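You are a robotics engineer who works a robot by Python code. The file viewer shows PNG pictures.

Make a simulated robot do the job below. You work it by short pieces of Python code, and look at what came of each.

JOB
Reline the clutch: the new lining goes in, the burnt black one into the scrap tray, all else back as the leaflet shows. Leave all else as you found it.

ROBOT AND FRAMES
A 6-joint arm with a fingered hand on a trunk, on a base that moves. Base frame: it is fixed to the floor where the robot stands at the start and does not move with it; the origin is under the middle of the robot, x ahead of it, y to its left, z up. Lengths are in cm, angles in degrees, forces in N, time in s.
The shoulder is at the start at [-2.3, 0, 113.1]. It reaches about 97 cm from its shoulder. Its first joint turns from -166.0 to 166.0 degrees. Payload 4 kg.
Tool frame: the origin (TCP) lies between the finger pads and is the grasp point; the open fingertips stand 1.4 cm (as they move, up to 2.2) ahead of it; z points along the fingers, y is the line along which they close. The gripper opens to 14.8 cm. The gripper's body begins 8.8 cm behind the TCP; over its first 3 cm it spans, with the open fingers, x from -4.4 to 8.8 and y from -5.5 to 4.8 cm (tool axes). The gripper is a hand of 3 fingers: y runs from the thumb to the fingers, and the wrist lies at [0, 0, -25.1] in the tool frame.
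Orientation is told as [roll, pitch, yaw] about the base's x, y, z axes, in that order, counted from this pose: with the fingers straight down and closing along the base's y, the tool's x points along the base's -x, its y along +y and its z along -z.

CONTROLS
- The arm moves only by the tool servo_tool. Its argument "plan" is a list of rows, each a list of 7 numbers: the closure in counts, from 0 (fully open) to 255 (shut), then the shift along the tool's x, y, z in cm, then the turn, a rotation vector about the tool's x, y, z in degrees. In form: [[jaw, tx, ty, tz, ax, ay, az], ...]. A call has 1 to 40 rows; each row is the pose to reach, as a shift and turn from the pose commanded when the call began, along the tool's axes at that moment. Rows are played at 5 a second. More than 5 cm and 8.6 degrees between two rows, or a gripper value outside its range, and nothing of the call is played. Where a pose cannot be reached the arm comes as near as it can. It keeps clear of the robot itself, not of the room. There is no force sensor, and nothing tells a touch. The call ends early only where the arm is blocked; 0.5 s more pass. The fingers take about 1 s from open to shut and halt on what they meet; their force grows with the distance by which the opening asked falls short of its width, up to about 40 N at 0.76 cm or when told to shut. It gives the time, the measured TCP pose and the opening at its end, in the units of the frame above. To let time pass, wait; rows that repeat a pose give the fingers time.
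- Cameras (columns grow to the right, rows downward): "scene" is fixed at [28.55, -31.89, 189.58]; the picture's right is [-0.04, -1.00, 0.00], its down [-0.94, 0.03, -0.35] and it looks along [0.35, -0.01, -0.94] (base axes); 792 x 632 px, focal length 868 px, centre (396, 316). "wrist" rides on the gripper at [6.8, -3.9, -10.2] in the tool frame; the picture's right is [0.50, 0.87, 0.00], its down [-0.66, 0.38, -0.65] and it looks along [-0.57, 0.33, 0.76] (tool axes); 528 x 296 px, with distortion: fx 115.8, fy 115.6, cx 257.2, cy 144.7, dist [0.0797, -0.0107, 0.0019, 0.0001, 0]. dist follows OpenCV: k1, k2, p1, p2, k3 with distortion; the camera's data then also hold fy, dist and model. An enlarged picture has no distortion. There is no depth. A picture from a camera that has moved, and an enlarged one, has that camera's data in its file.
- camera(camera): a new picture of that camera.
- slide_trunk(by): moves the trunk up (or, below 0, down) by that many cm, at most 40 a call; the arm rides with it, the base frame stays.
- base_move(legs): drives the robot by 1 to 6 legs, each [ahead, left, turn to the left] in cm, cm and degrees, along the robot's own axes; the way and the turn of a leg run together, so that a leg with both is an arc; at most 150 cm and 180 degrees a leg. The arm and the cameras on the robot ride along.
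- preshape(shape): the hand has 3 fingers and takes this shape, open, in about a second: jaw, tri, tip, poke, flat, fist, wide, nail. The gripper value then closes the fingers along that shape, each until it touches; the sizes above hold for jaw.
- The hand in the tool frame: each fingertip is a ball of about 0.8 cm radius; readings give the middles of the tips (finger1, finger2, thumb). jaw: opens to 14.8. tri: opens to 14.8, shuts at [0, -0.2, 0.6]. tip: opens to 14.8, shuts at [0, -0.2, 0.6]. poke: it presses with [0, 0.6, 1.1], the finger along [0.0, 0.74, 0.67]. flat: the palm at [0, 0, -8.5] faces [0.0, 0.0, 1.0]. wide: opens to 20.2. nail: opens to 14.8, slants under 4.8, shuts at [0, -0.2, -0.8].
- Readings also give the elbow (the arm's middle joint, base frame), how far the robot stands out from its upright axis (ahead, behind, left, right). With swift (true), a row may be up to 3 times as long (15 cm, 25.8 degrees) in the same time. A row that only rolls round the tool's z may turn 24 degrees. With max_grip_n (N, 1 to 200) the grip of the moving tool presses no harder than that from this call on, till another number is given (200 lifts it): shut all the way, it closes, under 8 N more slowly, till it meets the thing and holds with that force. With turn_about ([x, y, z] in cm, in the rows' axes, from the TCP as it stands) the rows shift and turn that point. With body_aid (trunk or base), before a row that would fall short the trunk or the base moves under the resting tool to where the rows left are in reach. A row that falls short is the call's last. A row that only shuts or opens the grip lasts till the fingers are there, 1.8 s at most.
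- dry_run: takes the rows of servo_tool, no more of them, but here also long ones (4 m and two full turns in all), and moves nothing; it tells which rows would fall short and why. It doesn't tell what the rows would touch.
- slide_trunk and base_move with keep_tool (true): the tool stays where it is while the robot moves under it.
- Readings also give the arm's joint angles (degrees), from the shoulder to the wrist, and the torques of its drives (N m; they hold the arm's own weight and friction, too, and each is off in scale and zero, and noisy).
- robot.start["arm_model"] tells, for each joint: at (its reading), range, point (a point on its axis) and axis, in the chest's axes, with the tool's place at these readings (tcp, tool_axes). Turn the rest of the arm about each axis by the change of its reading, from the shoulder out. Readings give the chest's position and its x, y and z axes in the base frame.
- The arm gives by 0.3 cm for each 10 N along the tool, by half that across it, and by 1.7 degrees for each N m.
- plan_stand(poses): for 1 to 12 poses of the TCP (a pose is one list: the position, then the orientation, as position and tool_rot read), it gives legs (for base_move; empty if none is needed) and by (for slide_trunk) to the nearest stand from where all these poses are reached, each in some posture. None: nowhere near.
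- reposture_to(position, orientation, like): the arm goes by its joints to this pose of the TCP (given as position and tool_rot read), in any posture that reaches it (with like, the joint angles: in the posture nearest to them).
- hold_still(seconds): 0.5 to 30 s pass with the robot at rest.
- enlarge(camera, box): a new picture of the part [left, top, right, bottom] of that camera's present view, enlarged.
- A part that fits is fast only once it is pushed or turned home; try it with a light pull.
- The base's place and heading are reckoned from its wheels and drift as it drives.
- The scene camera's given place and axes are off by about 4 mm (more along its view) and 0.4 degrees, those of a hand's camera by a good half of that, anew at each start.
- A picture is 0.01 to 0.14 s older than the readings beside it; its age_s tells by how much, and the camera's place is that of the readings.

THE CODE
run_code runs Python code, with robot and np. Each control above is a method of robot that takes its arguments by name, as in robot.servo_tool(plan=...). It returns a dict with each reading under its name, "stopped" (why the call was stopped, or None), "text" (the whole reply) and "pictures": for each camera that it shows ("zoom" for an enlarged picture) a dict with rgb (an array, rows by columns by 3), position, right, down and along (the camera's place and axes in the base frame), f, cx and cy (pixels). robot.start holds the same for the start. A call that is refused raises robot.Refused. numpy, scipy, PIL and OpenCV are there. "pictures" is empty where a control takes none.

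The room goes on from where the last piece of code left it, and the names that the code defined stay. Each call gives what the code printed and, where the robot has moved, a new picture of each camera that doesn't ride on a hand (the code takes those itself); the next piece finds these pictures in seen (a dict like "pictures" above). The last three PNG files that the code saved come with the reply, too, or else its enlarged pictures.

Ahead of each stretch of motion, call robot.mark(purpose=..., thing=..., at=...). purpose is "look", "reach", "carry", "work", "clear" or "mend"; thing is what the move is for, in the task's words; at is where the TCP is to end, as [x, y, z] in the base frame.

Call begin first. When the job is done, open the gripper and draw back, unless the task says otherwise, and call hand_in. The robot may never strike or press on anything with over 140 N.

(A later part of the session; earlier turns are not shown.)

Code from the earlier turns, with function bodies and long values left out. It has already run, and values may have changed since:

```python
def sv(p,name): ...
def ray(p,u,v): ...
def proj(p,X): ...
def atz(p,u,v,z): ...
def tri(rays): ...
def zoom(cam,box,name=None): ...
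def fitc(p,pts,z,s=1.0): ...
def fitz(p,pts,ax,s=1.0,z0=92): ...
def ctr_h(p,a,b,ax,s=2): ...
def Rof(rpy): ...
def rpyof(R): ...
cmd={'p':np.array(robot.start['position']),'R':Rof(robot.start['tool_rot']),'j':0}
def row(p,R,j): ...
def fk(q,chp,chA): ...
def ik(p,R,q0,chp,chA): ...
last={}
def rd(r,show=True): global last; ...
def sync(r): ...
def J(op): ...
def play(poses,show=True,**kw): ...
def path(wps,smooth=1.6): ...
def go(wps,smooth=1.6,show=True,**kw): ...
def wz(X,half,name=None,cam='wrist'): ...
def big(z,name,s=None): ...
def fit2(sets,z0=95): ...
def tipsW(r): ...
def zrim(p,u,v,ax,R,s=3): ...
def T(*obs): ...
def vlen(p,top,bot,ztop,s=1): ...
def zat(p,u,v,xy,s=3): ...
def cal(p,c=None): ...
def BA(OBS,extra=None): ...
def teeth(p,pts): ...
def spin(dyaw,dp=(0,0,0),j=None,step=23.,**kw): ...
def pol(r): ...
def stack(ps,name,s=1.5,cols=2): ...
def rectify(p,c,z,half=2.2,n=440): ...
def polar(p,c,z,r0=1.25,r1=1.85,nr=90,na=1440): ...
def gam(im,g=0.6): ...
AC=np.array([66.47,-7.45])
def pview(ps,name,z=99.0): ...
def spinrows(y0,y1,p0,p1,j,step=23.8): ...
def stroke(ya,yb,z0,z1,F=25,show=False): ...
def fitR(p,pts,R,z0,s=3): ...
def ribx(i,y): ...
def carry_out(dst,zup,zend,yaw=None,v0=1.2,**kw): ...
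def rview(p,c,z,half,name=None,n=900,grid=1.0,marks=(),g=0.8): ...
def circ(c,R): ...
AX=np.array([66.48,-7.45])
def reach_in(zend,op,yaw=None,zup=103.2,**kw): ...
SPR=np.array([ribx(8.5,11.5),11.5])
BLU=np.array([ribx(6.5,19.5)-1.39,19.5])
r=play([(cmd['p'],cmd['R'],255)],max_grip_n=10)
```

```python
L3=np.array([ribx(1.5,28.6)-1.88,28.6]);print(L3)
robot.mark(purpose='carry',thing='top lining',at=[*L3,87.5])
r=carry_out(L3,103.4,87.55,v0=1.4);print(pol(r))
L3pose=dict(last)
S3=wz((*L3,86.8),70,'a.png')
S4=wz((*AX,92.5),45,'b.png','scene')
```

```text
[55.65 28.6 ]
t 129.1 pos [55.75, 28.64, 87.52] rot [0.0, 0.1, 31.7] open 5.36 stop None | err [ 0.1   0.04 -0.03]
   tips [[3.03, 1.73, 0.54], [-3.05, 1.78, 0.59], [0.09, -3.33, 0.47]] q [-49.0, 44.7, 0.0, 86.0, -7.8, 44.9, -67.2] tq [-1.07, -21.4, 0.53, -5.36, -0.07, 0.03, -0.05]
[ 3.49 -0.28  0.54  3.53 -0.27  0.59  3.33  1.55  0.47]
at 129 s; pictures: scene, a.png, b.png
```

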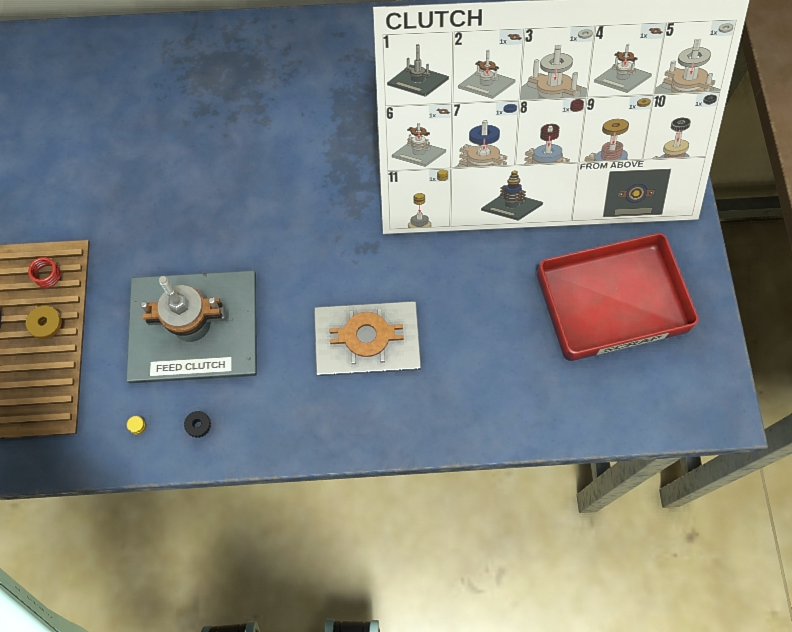

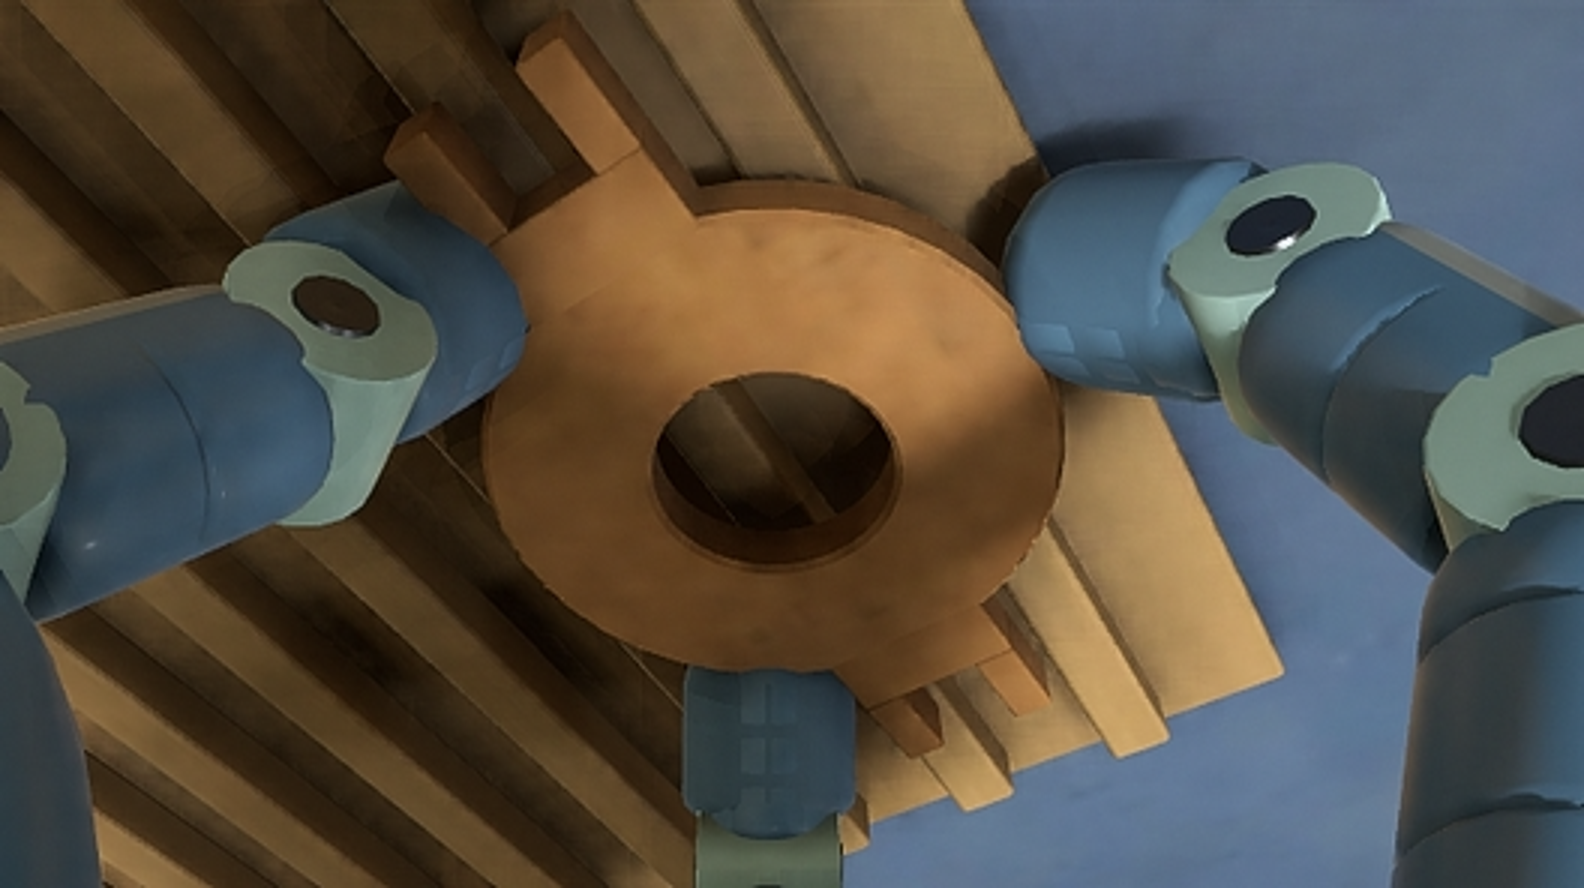

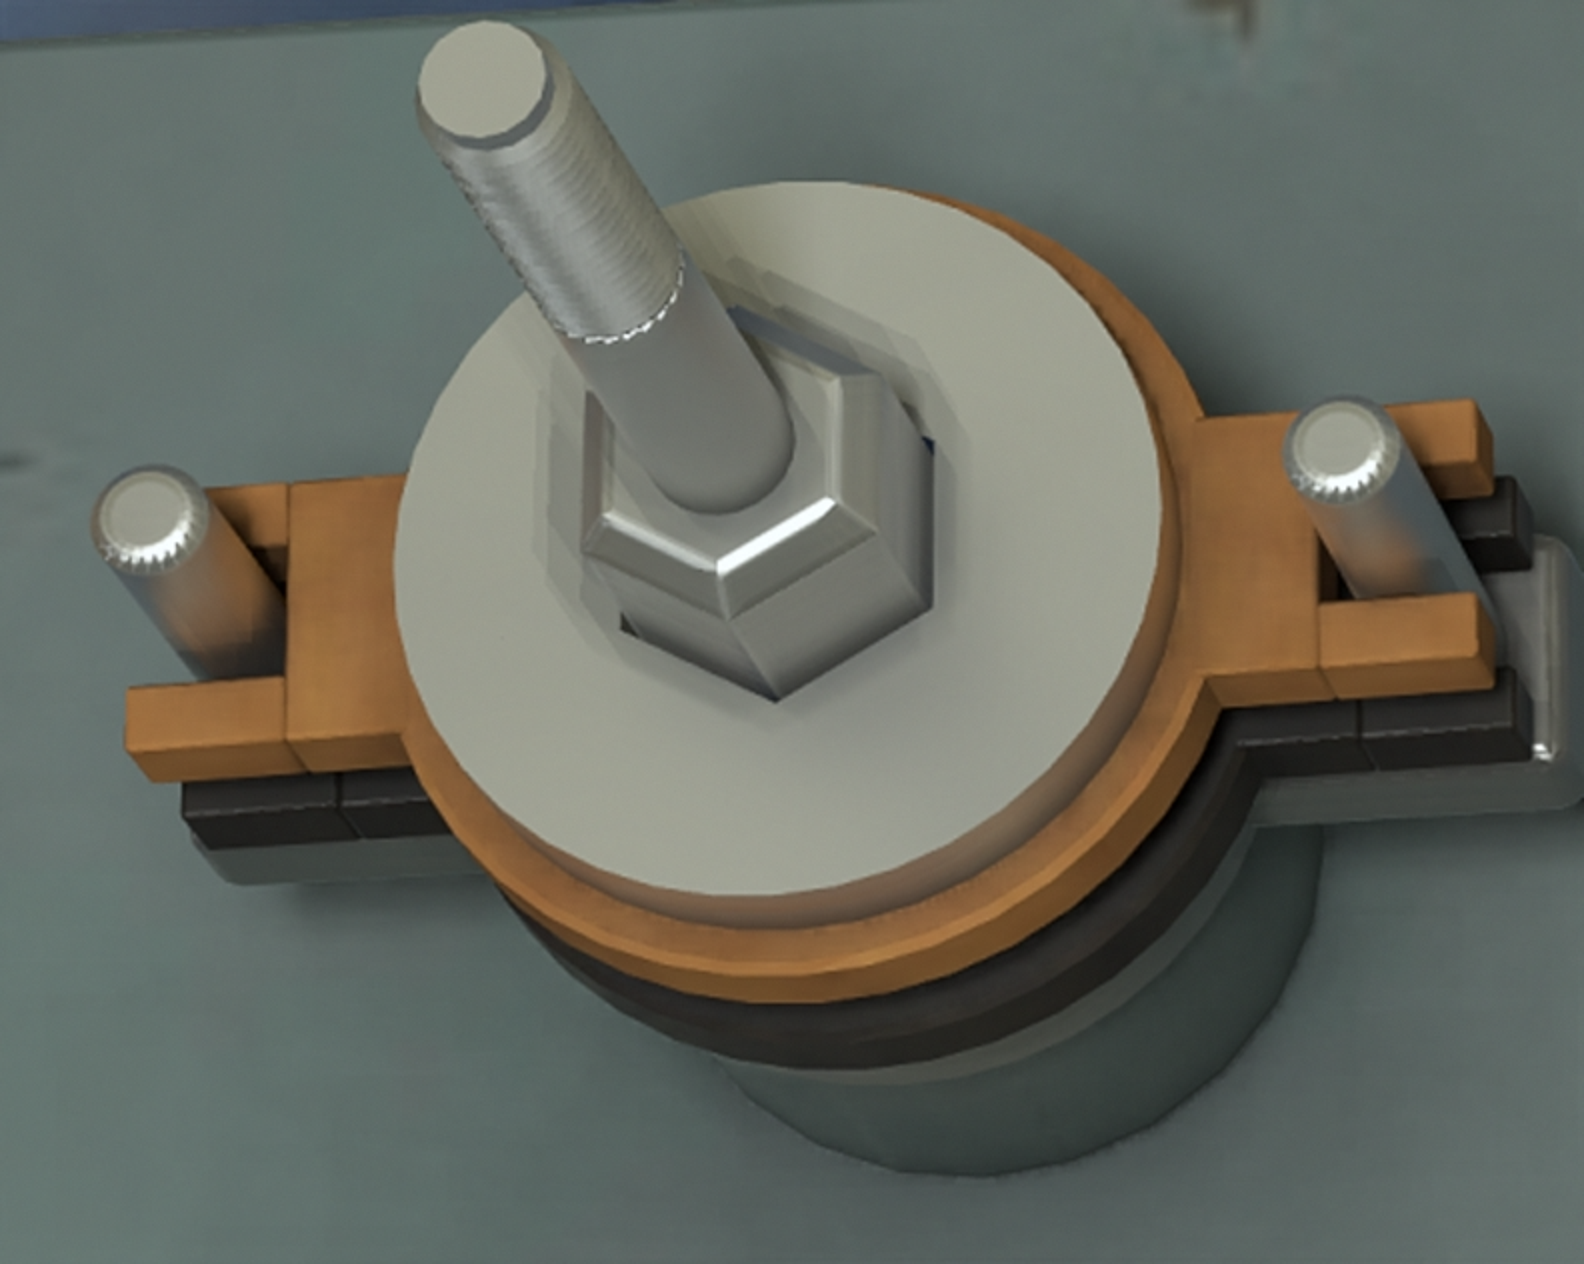

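```python
robot.mark(purpose='clear',thing='top lining',at=[*L3,92])
r=play([(cmd['p'],cmd['R'],J(6.6))])
S5=wz((*L3,86.8),70,'a.png')
robot.mark(purpose='reach',thing='upper steel plate',at=[*AX,93.3])
AX=np.array([66.48,-7.40])
r=reach_in(93.38,6.7,yaw=32.0)
T0=wz((*AX,92.3),70,'b.png')
r=play([(cmd['p'],cmd['R'],255)],max_grip_n=10);print(pol(r),tipsW(r).mean(0))
T1=wz((*AX,92.3),70,'c.png')
```

```text
t 130.4 pos [55.6, 28.57, 87.57] rot [0.0, 0.1, 31.7] open 6.71 stop None | err [-0.05 -0.03  0.02]
   tips [[3.56, 2.09, 0.55], [-3.44, 2.19, 0.56], [-0.01, -3.97, 0.47]] q [-49.1, 44.6, 0.0, 86.2, -7.8, 44.9, -67.0] tq [0.65, -21.44, 0.06, -6.43, -0.73, -0.71, -0.05]
t 134.6 pos [66.55, -7.39, 93.23] rot [0.0, 0.2, 31.7] open 6.67 stop None | err [ 0.07  0.01 -0.15]
   tips [[3.59, 2.1, 0.64], [-3.56, 2.06, 0.61], [0.06, -4.09, 0.61]] q [-9.0, 26.6, 0.0, 105.7, -1.9, 40.7, -111.2] tq [0.09, -17.96, 0.4, -5.13, 0.01, 0.0, -0.03]
t 135.9 pos [66.55, -7.37, 93.33] rot [-0.1, 0.1, 31.7] open 4.77 stop None | err [ 0.07  0.03 -0.05]
   tips [[2.89, 1.69, 0.6], [-2.86, 1.59, 0.6], [-0.02, -3.13, 0.55]] q [-9.1, 26.5, 0.0, 105.6, -1.9, 40.8, -111.0] tq [-0.64, -17.13, -0.09, -5.18, 0.18, 0.06, 0.01]
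[ 3.35  0.32  0.6   3.27  0.93  0.6   3.13 -0.37  0.55] [66.52 -7.33 92.75]
at 136 s; pictures: scene, a.png, b.png, c.png
```

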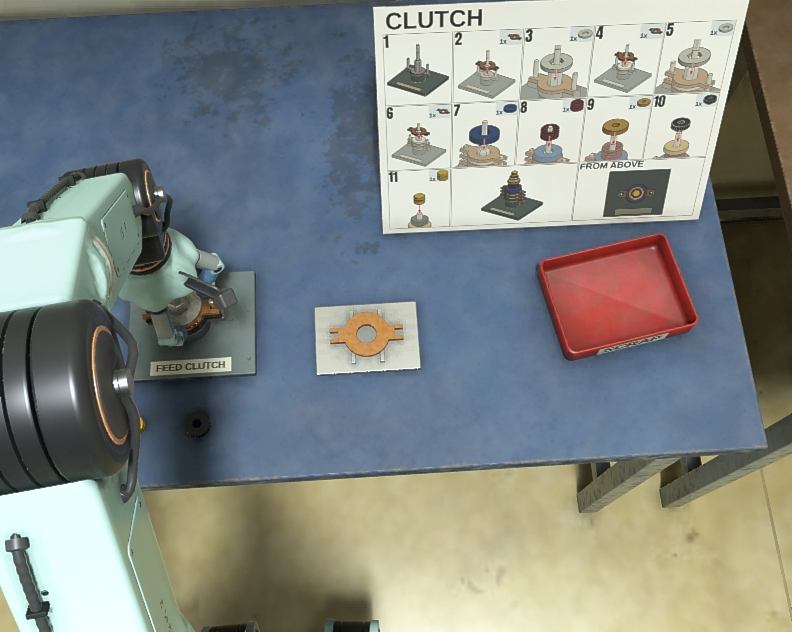

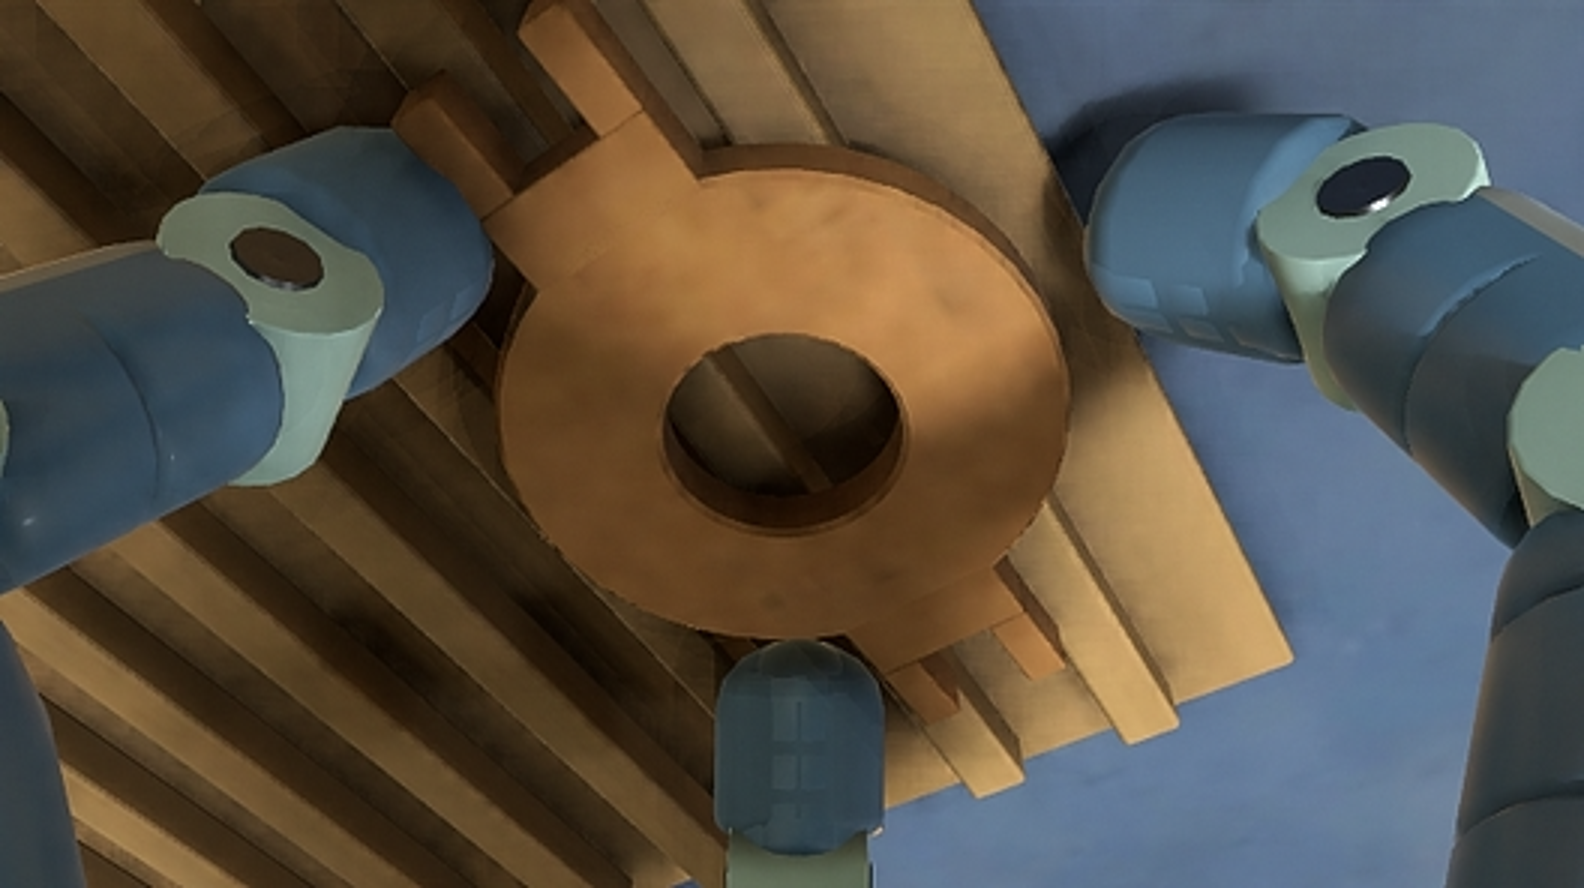

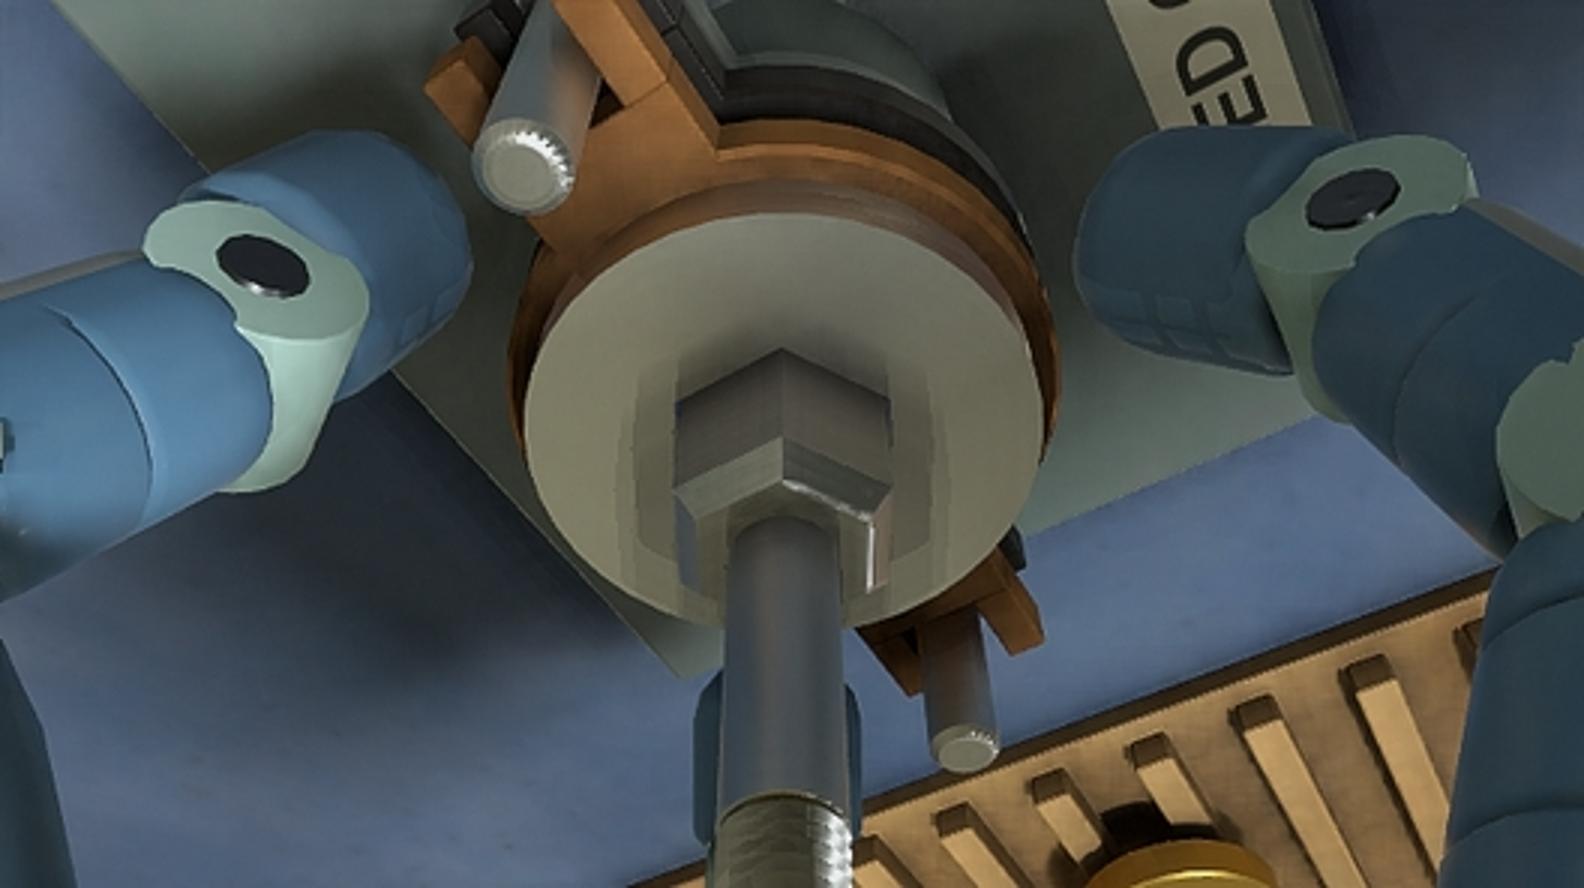

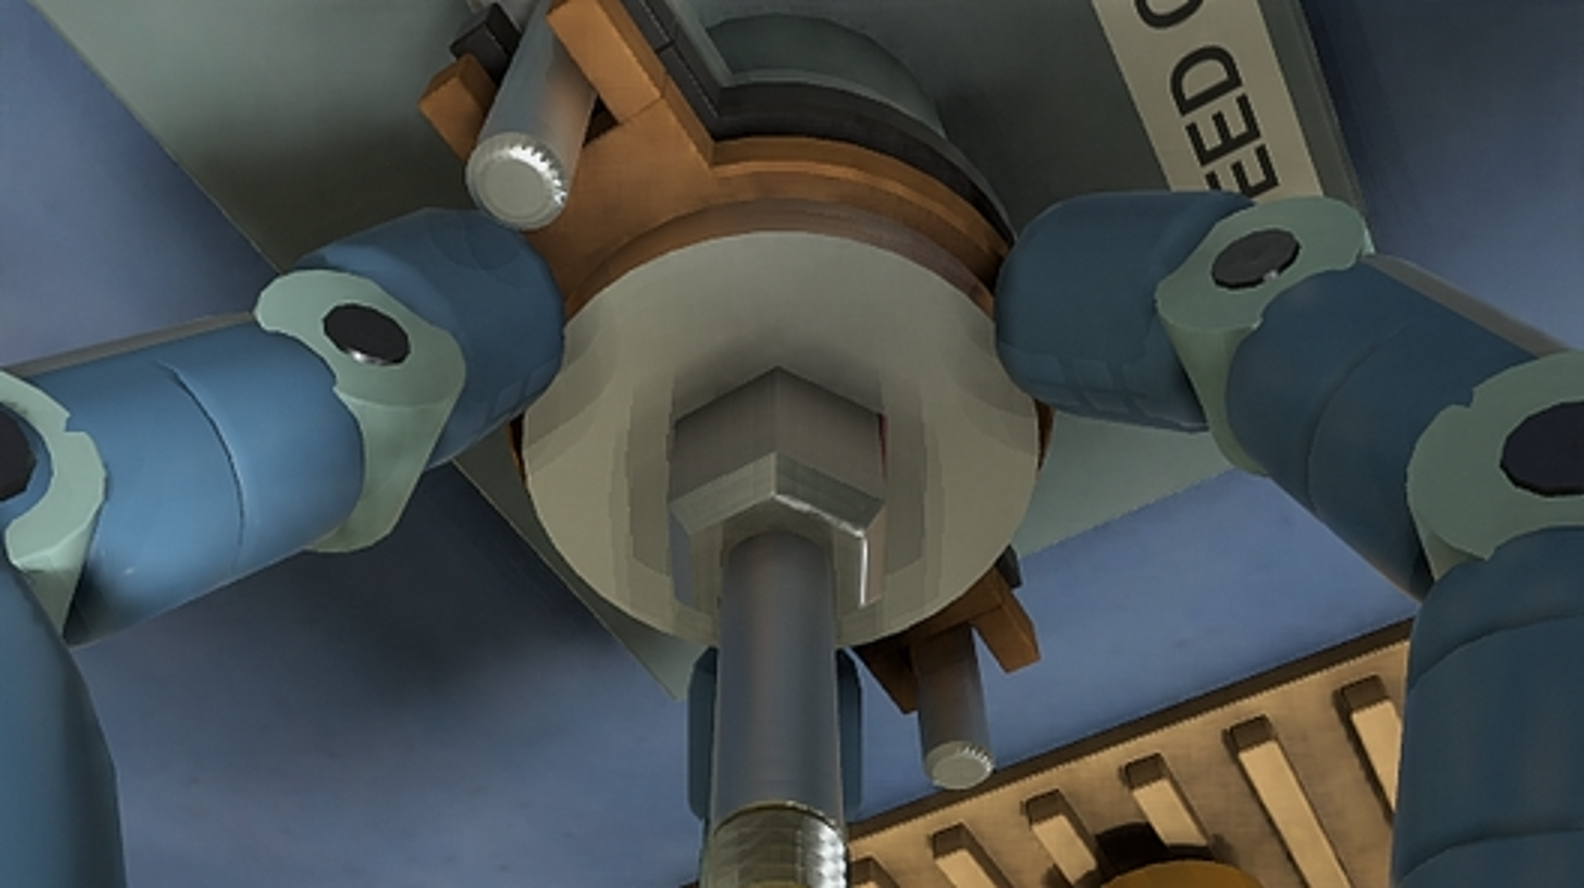

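```python
ST2=np.array([ribx(6.5,27.5)-1.45,27.5]);print(ST2)
robot.mark(purpose='carry',thing='upper steel plate',at=[*ST2,87.7])
r=go([((*AX,96.6),None,None,0.8)],smooth=1.0);print(pol(r))
T2=wz((*AX,94),70,'a.png')
```

```text
[67.12 27.5 ]
t 137.6 pos [66.48, -7.42, 96.53] rot [-0.1, 0.1, 31.7] open 4.85 stop None | err [ 0.   -0.02 -0.07]
   tips [[2.83, 1.62, 0.47], [-2.74, 1.58, 0.49], [0.03, -3.01, 0.52]] q [-9.1, 23.2, 0.0, 104.8, -1.8, 44.9, -111.2] tq [-0.2, -16.67, 0.12, -6.27, 0.13, 0.21, -0.08]
[ 3.26 -0.21  0.47  3.16  0.03  0.49  3.01  0.57  0.52]
at 138 s; pictures: scene, a.png
```

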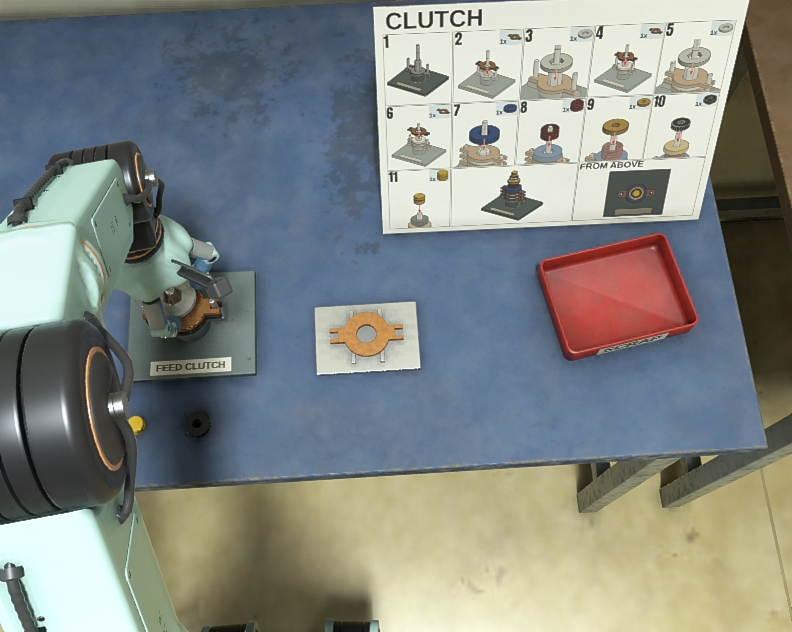

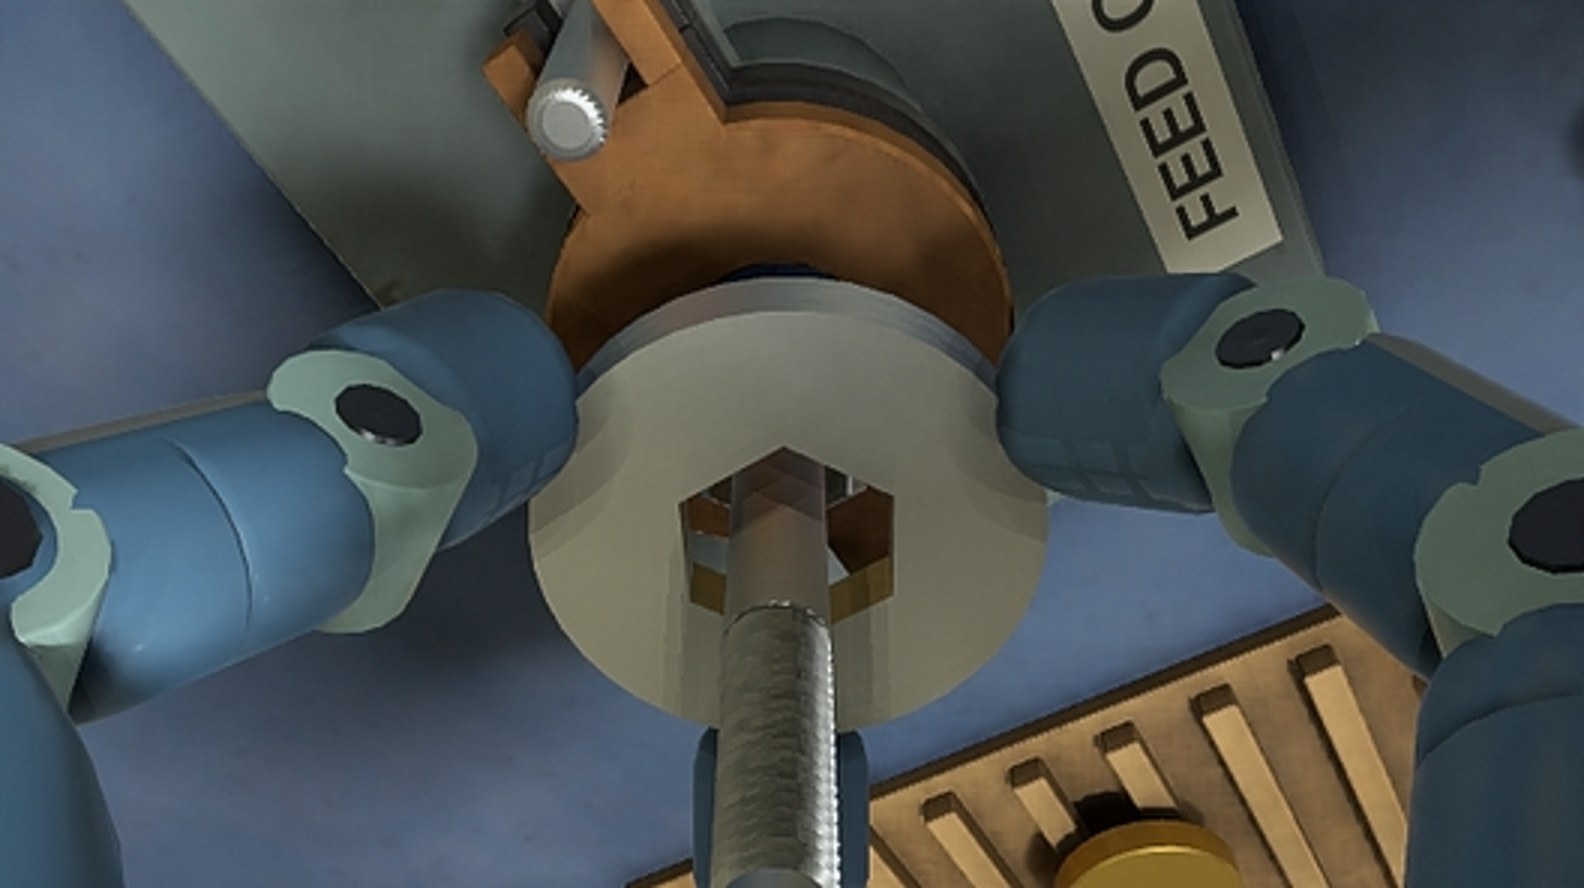

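```python
ST2=np.array([ribx(8.5,19.5)+1.72,19.5]);print(ST2)
print(robot.dry_run(plan=[row((*AX,103.5),cmd['R'],255),row((*ST2,97),Rof([0,0,-28]),255),row((*ST2,87.6),Rof([0,0,-28]),255)])['text'])
print(ik(np.r_[ST2,96],Rof([0,0,-28]),last['joint angles'],last['chest position'],last['chest axes']))
robot.mark(purpose='carry',thing='upper steel plate',at=[*ST2,87.6])
u=(ST2-AX)/np.linalg.norm(ST2-AX)
r=go([((*AX,103.6),None,None,2.2),((*(AX+u*7),104),17,None,3.5),((*(ST2-u*1.5),95),-24,None,4),((*ST2,89.8),-28,None,3),((*ST2,87.66),None,None,0.7)]);print(pol(r))
ST2pose=dict(last)
T3=wz((*ST2,86.8),70,'a.png')
```

```text
[74.96 19.5 ]
every row is in reach
fingertips at the last pose, as now bent (base frame): [[73.3, 22.2, 87.0], [78.2, 19.6, 87.0], [73.6, 16.8, 87.0]]
(array([-31.73,  50.12,   0.  ,  55.95,  -4.14,  67.76, -28.73]), np.float64(1.3475727200784604e-09))
t 141.4 pos [75.15, 19.43, 87.46] rot [-0.3, 0.0, -27.6] open 4.81 stop None | err [ 0.19 -0.07 -0.2 ]
   tips [[2.83, 1.62, 0.47], [-2.74, 1.58, 0.49], [0.03, -3.01, 0.52]] q [-31.2, 56.9, 0.0, 56.8, -4.5, 60.3, -28.8] tq [-1.1, -25.24, 0.22, -6.56, 0.13, 0.04, -0.05]
[ 3.26 -0.21  0.47  3.16  0.03  0.49  3.01  0.57  0.52]
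at 141 s; pictures: scene, a.png
```

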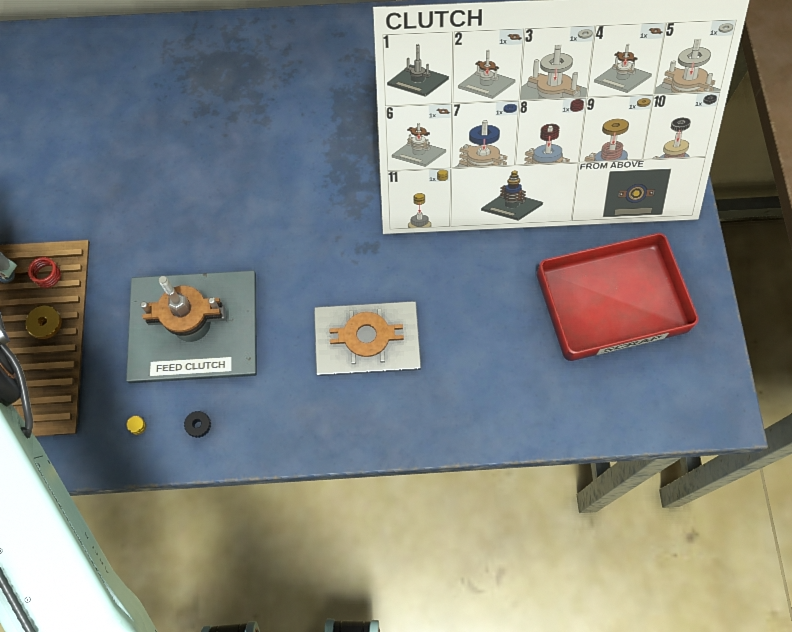

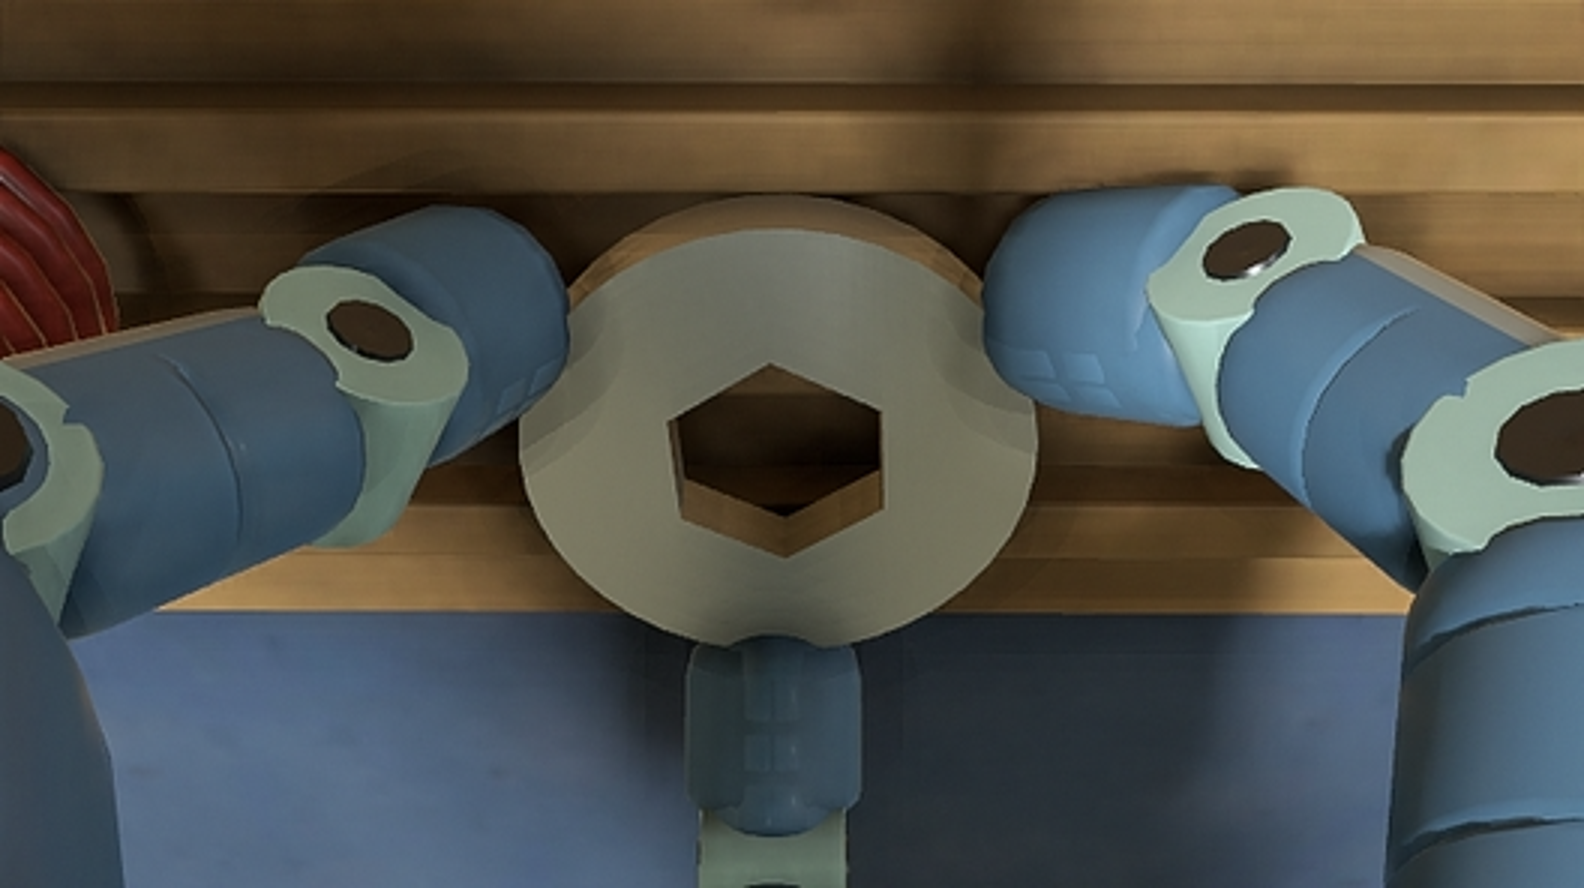

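```python
robot.mark(purpose='clear',thing='upper steel plate',at=[*ST2,92])
r=play([(cmd['p'],cmd['R'],J(6.2))])
T4=wz((*ST2,86.8),70,'a.png')
robot.mark(purpose='reach',thing='middle lining',at=[*AX,92.4])
def reach_in2(zend,op,yaw,zup=103.2):
    p=cmd['p'];d=AX-p[:2];u=d/np.linalg.norm(d);y0=cmd['yaw']
    return go([((*p[:2],p[2]+3),None,None,2.2),((*(p[:2]+u*2),p[2]+9),y0+0.15*(yaw-y0),None,4),((*(AX-u*8),zup+0.3),y0+0.75*(yaw-y0),J(op),4),((*AX,zup+0.6),yaw,None,3.5),((*AX,zend+2.5),None,None,2.8),((*AX,zend),None,None,1.2)])
r=reach_in2(92.5,7.1,32.1)
U0=wz((*AX,91.5),70,'b.png')
r=play([(cmd['p'],cmd['R'],255)],max_grip_n=10);print(pol(r),tipsW(r).mean(0))
U1=wz((*AX,91.5),70,'c.png')
```

```text
t 142.3 pos [75.1, 19.51, 87.46] rot [-0.3, 0.0, -27.6] open 6.17 stop None | err [ 0.14  0.01 -0.2 ]
   tips [[3.32, 1.98, 0.52], [-3.22, 1.89, 0.65], [-0.04, -3.91, 0.58]] q [-31.2, 56.8, 0.0, 56.9, -4.5, 60.3, -28.8] tq [-1.48, -24.0, -0.04, -7.28, 0.1, 0.17, -0.04]
t 146.0 pos [66.53, -7.43, 92.32] rot [-0.2, -0.1, 32.1] open 7.06 stop None | err [ 0.05 -0.03 -0.18]
   tips [[3.62, 2.04, 0.56], [-3.68, 2.13, 0.6], [-0.1, -4.31, 0.65]] q [-9.0, 27.3, 0.0, 106.0, -2.0, 39.4, -111.6] tq [-0.26, -18.32, 0.36, -4.92, -0.02, -0.02, 0.02]
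t 147.5 pos [66.53, -7.43, 92.34] rot [-0.2, -0.1, 32.1] open 5.47 stop None | err [ 0.05 -0.03 -0.16]
   tips [[2.98, 1.84, 0.52], [-2.95, 1.67, 0.52], [0.06, -3.49, 0.48]] q [-9.0, 27.3, 0.0, 106.0, -2.1, 39.4, -111.5] tq [-0.64, -17.56, 0.06, -5.15, 0.06, 0.11, 0.03]
[3.5  1.69 0.52 3.39 0.49 0.52 3.49 0.98 0.48] [66.5  -7.44 91.83]
at 148 s; pictures: scene, a.png, b.png, c.png
```

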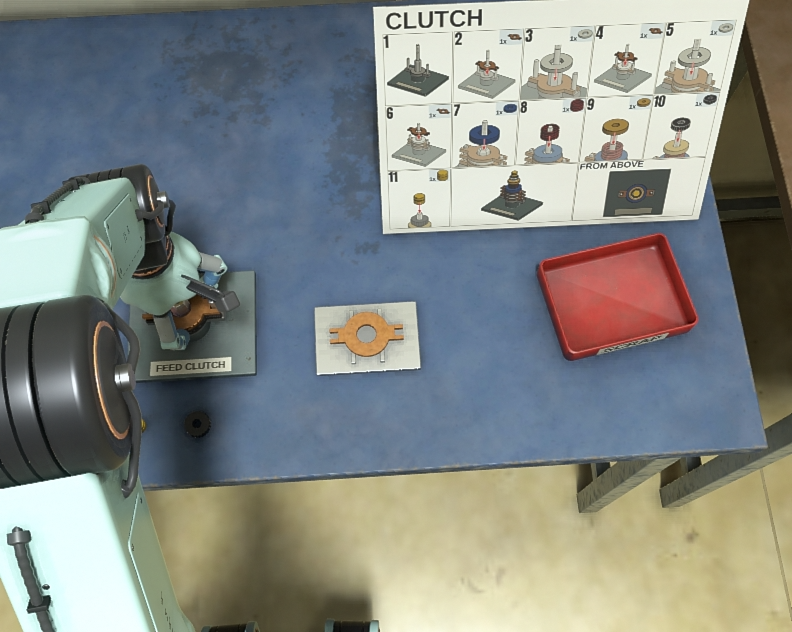

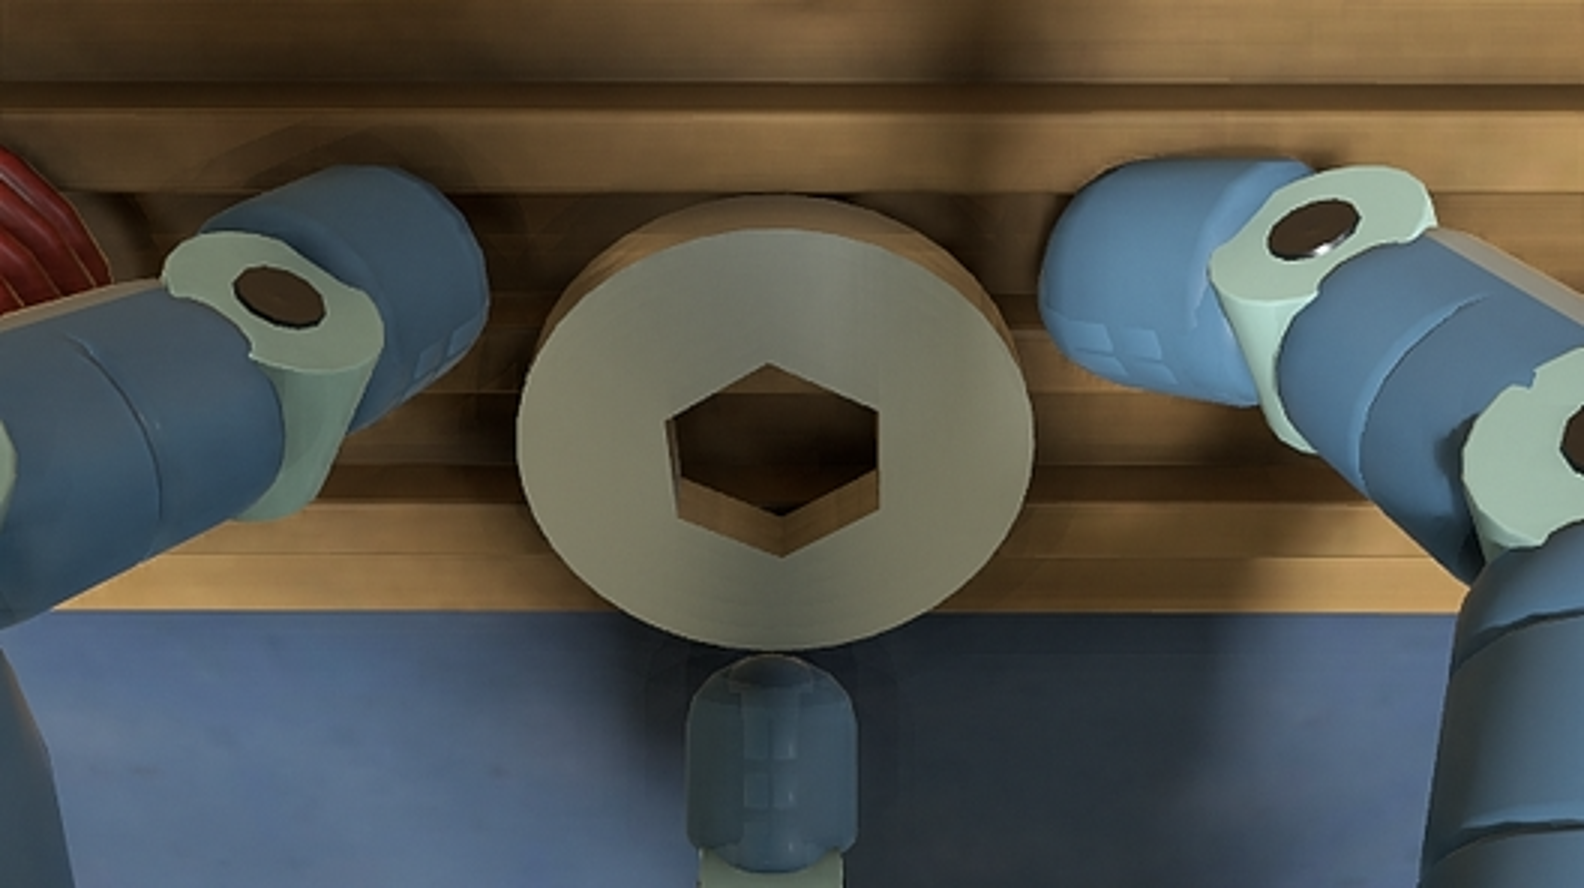

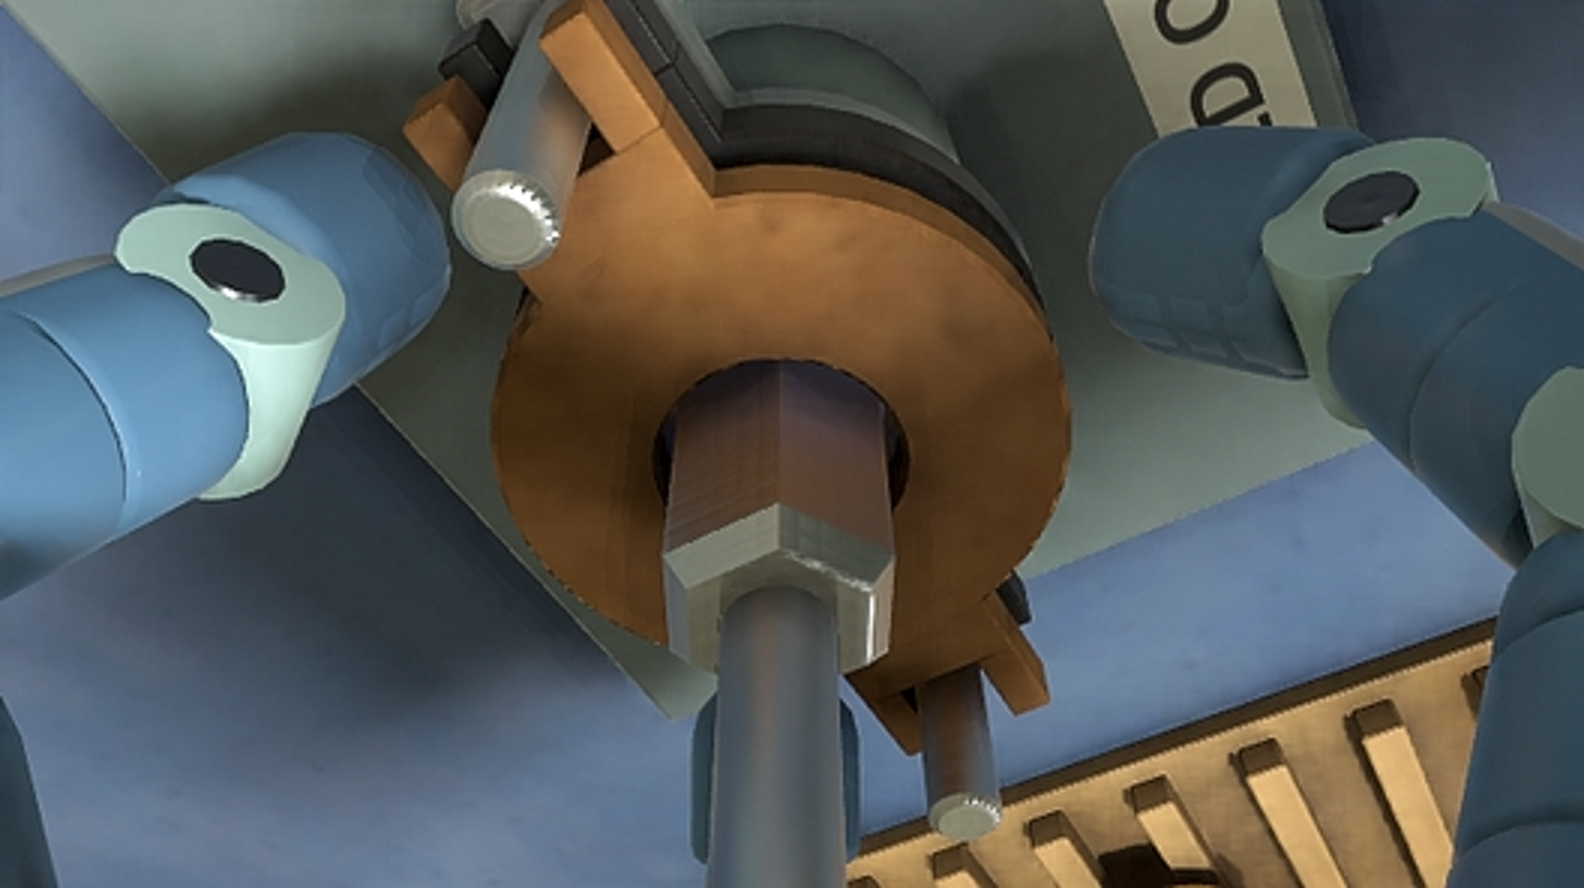

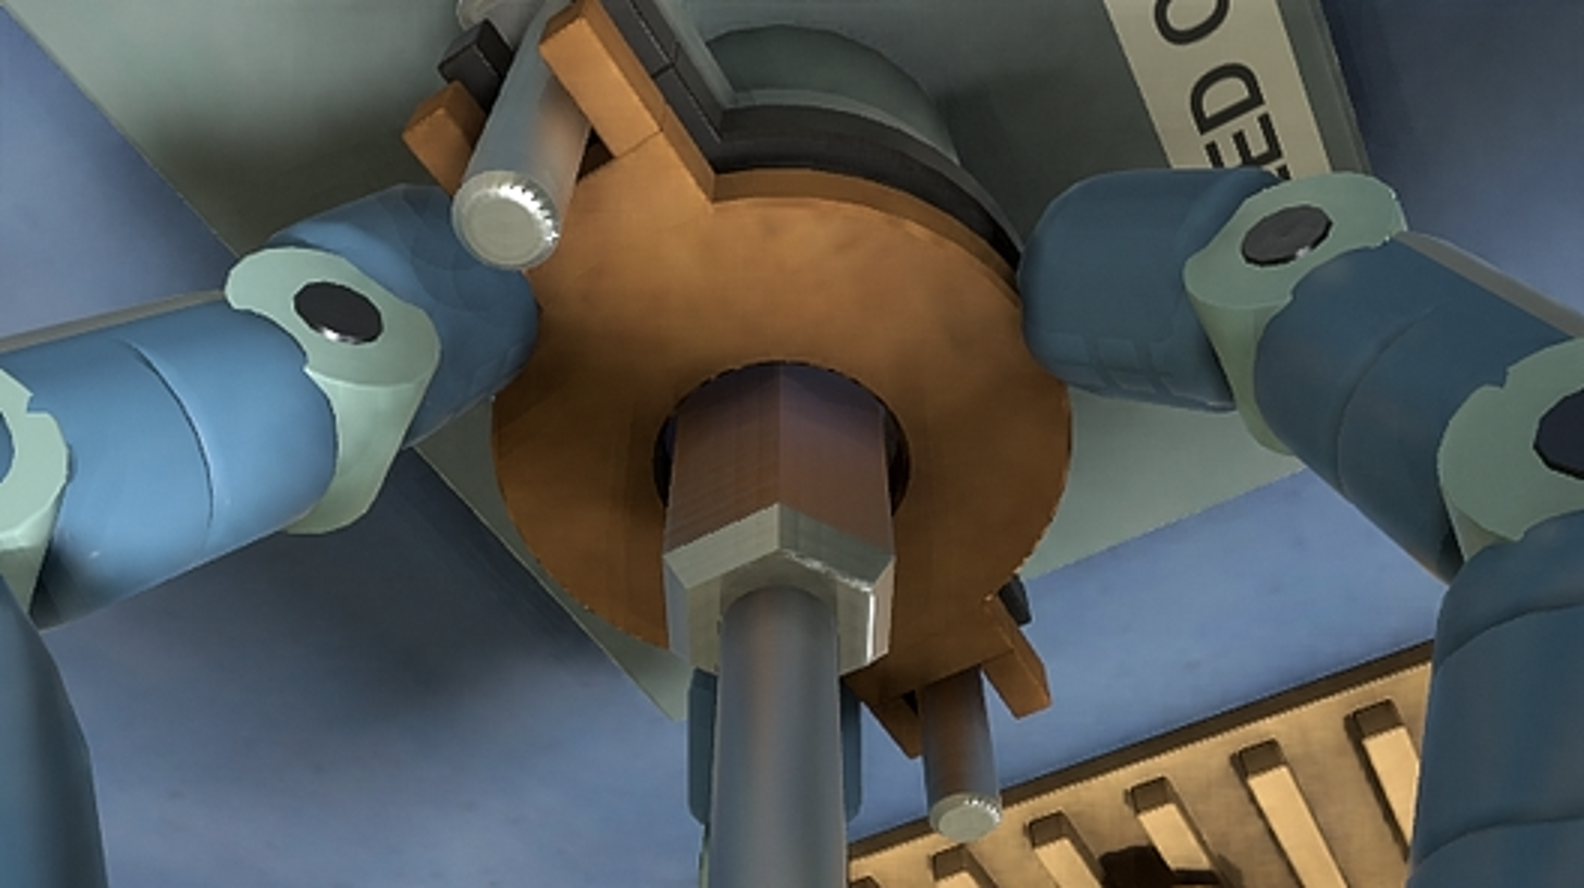

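```python
V0=robot.camera(camera='wrist')['pictures']['wrist'];big(V0,'a.png',3)
V1=zoom('wrist',[205,180,305,236]);big(V1,'b.png')
V2=wz((*AX,100),45,'c.png','scene')
print(proj(cal(V1),[(*AC,100.5),(*AC,100),(*AC,101)])*3)
```

```text
[[831.77 780.97]
 [831.51 625.42]
 [832.06 954.97]]
at 148 s; pictures: a.png, b.png, c.png
```

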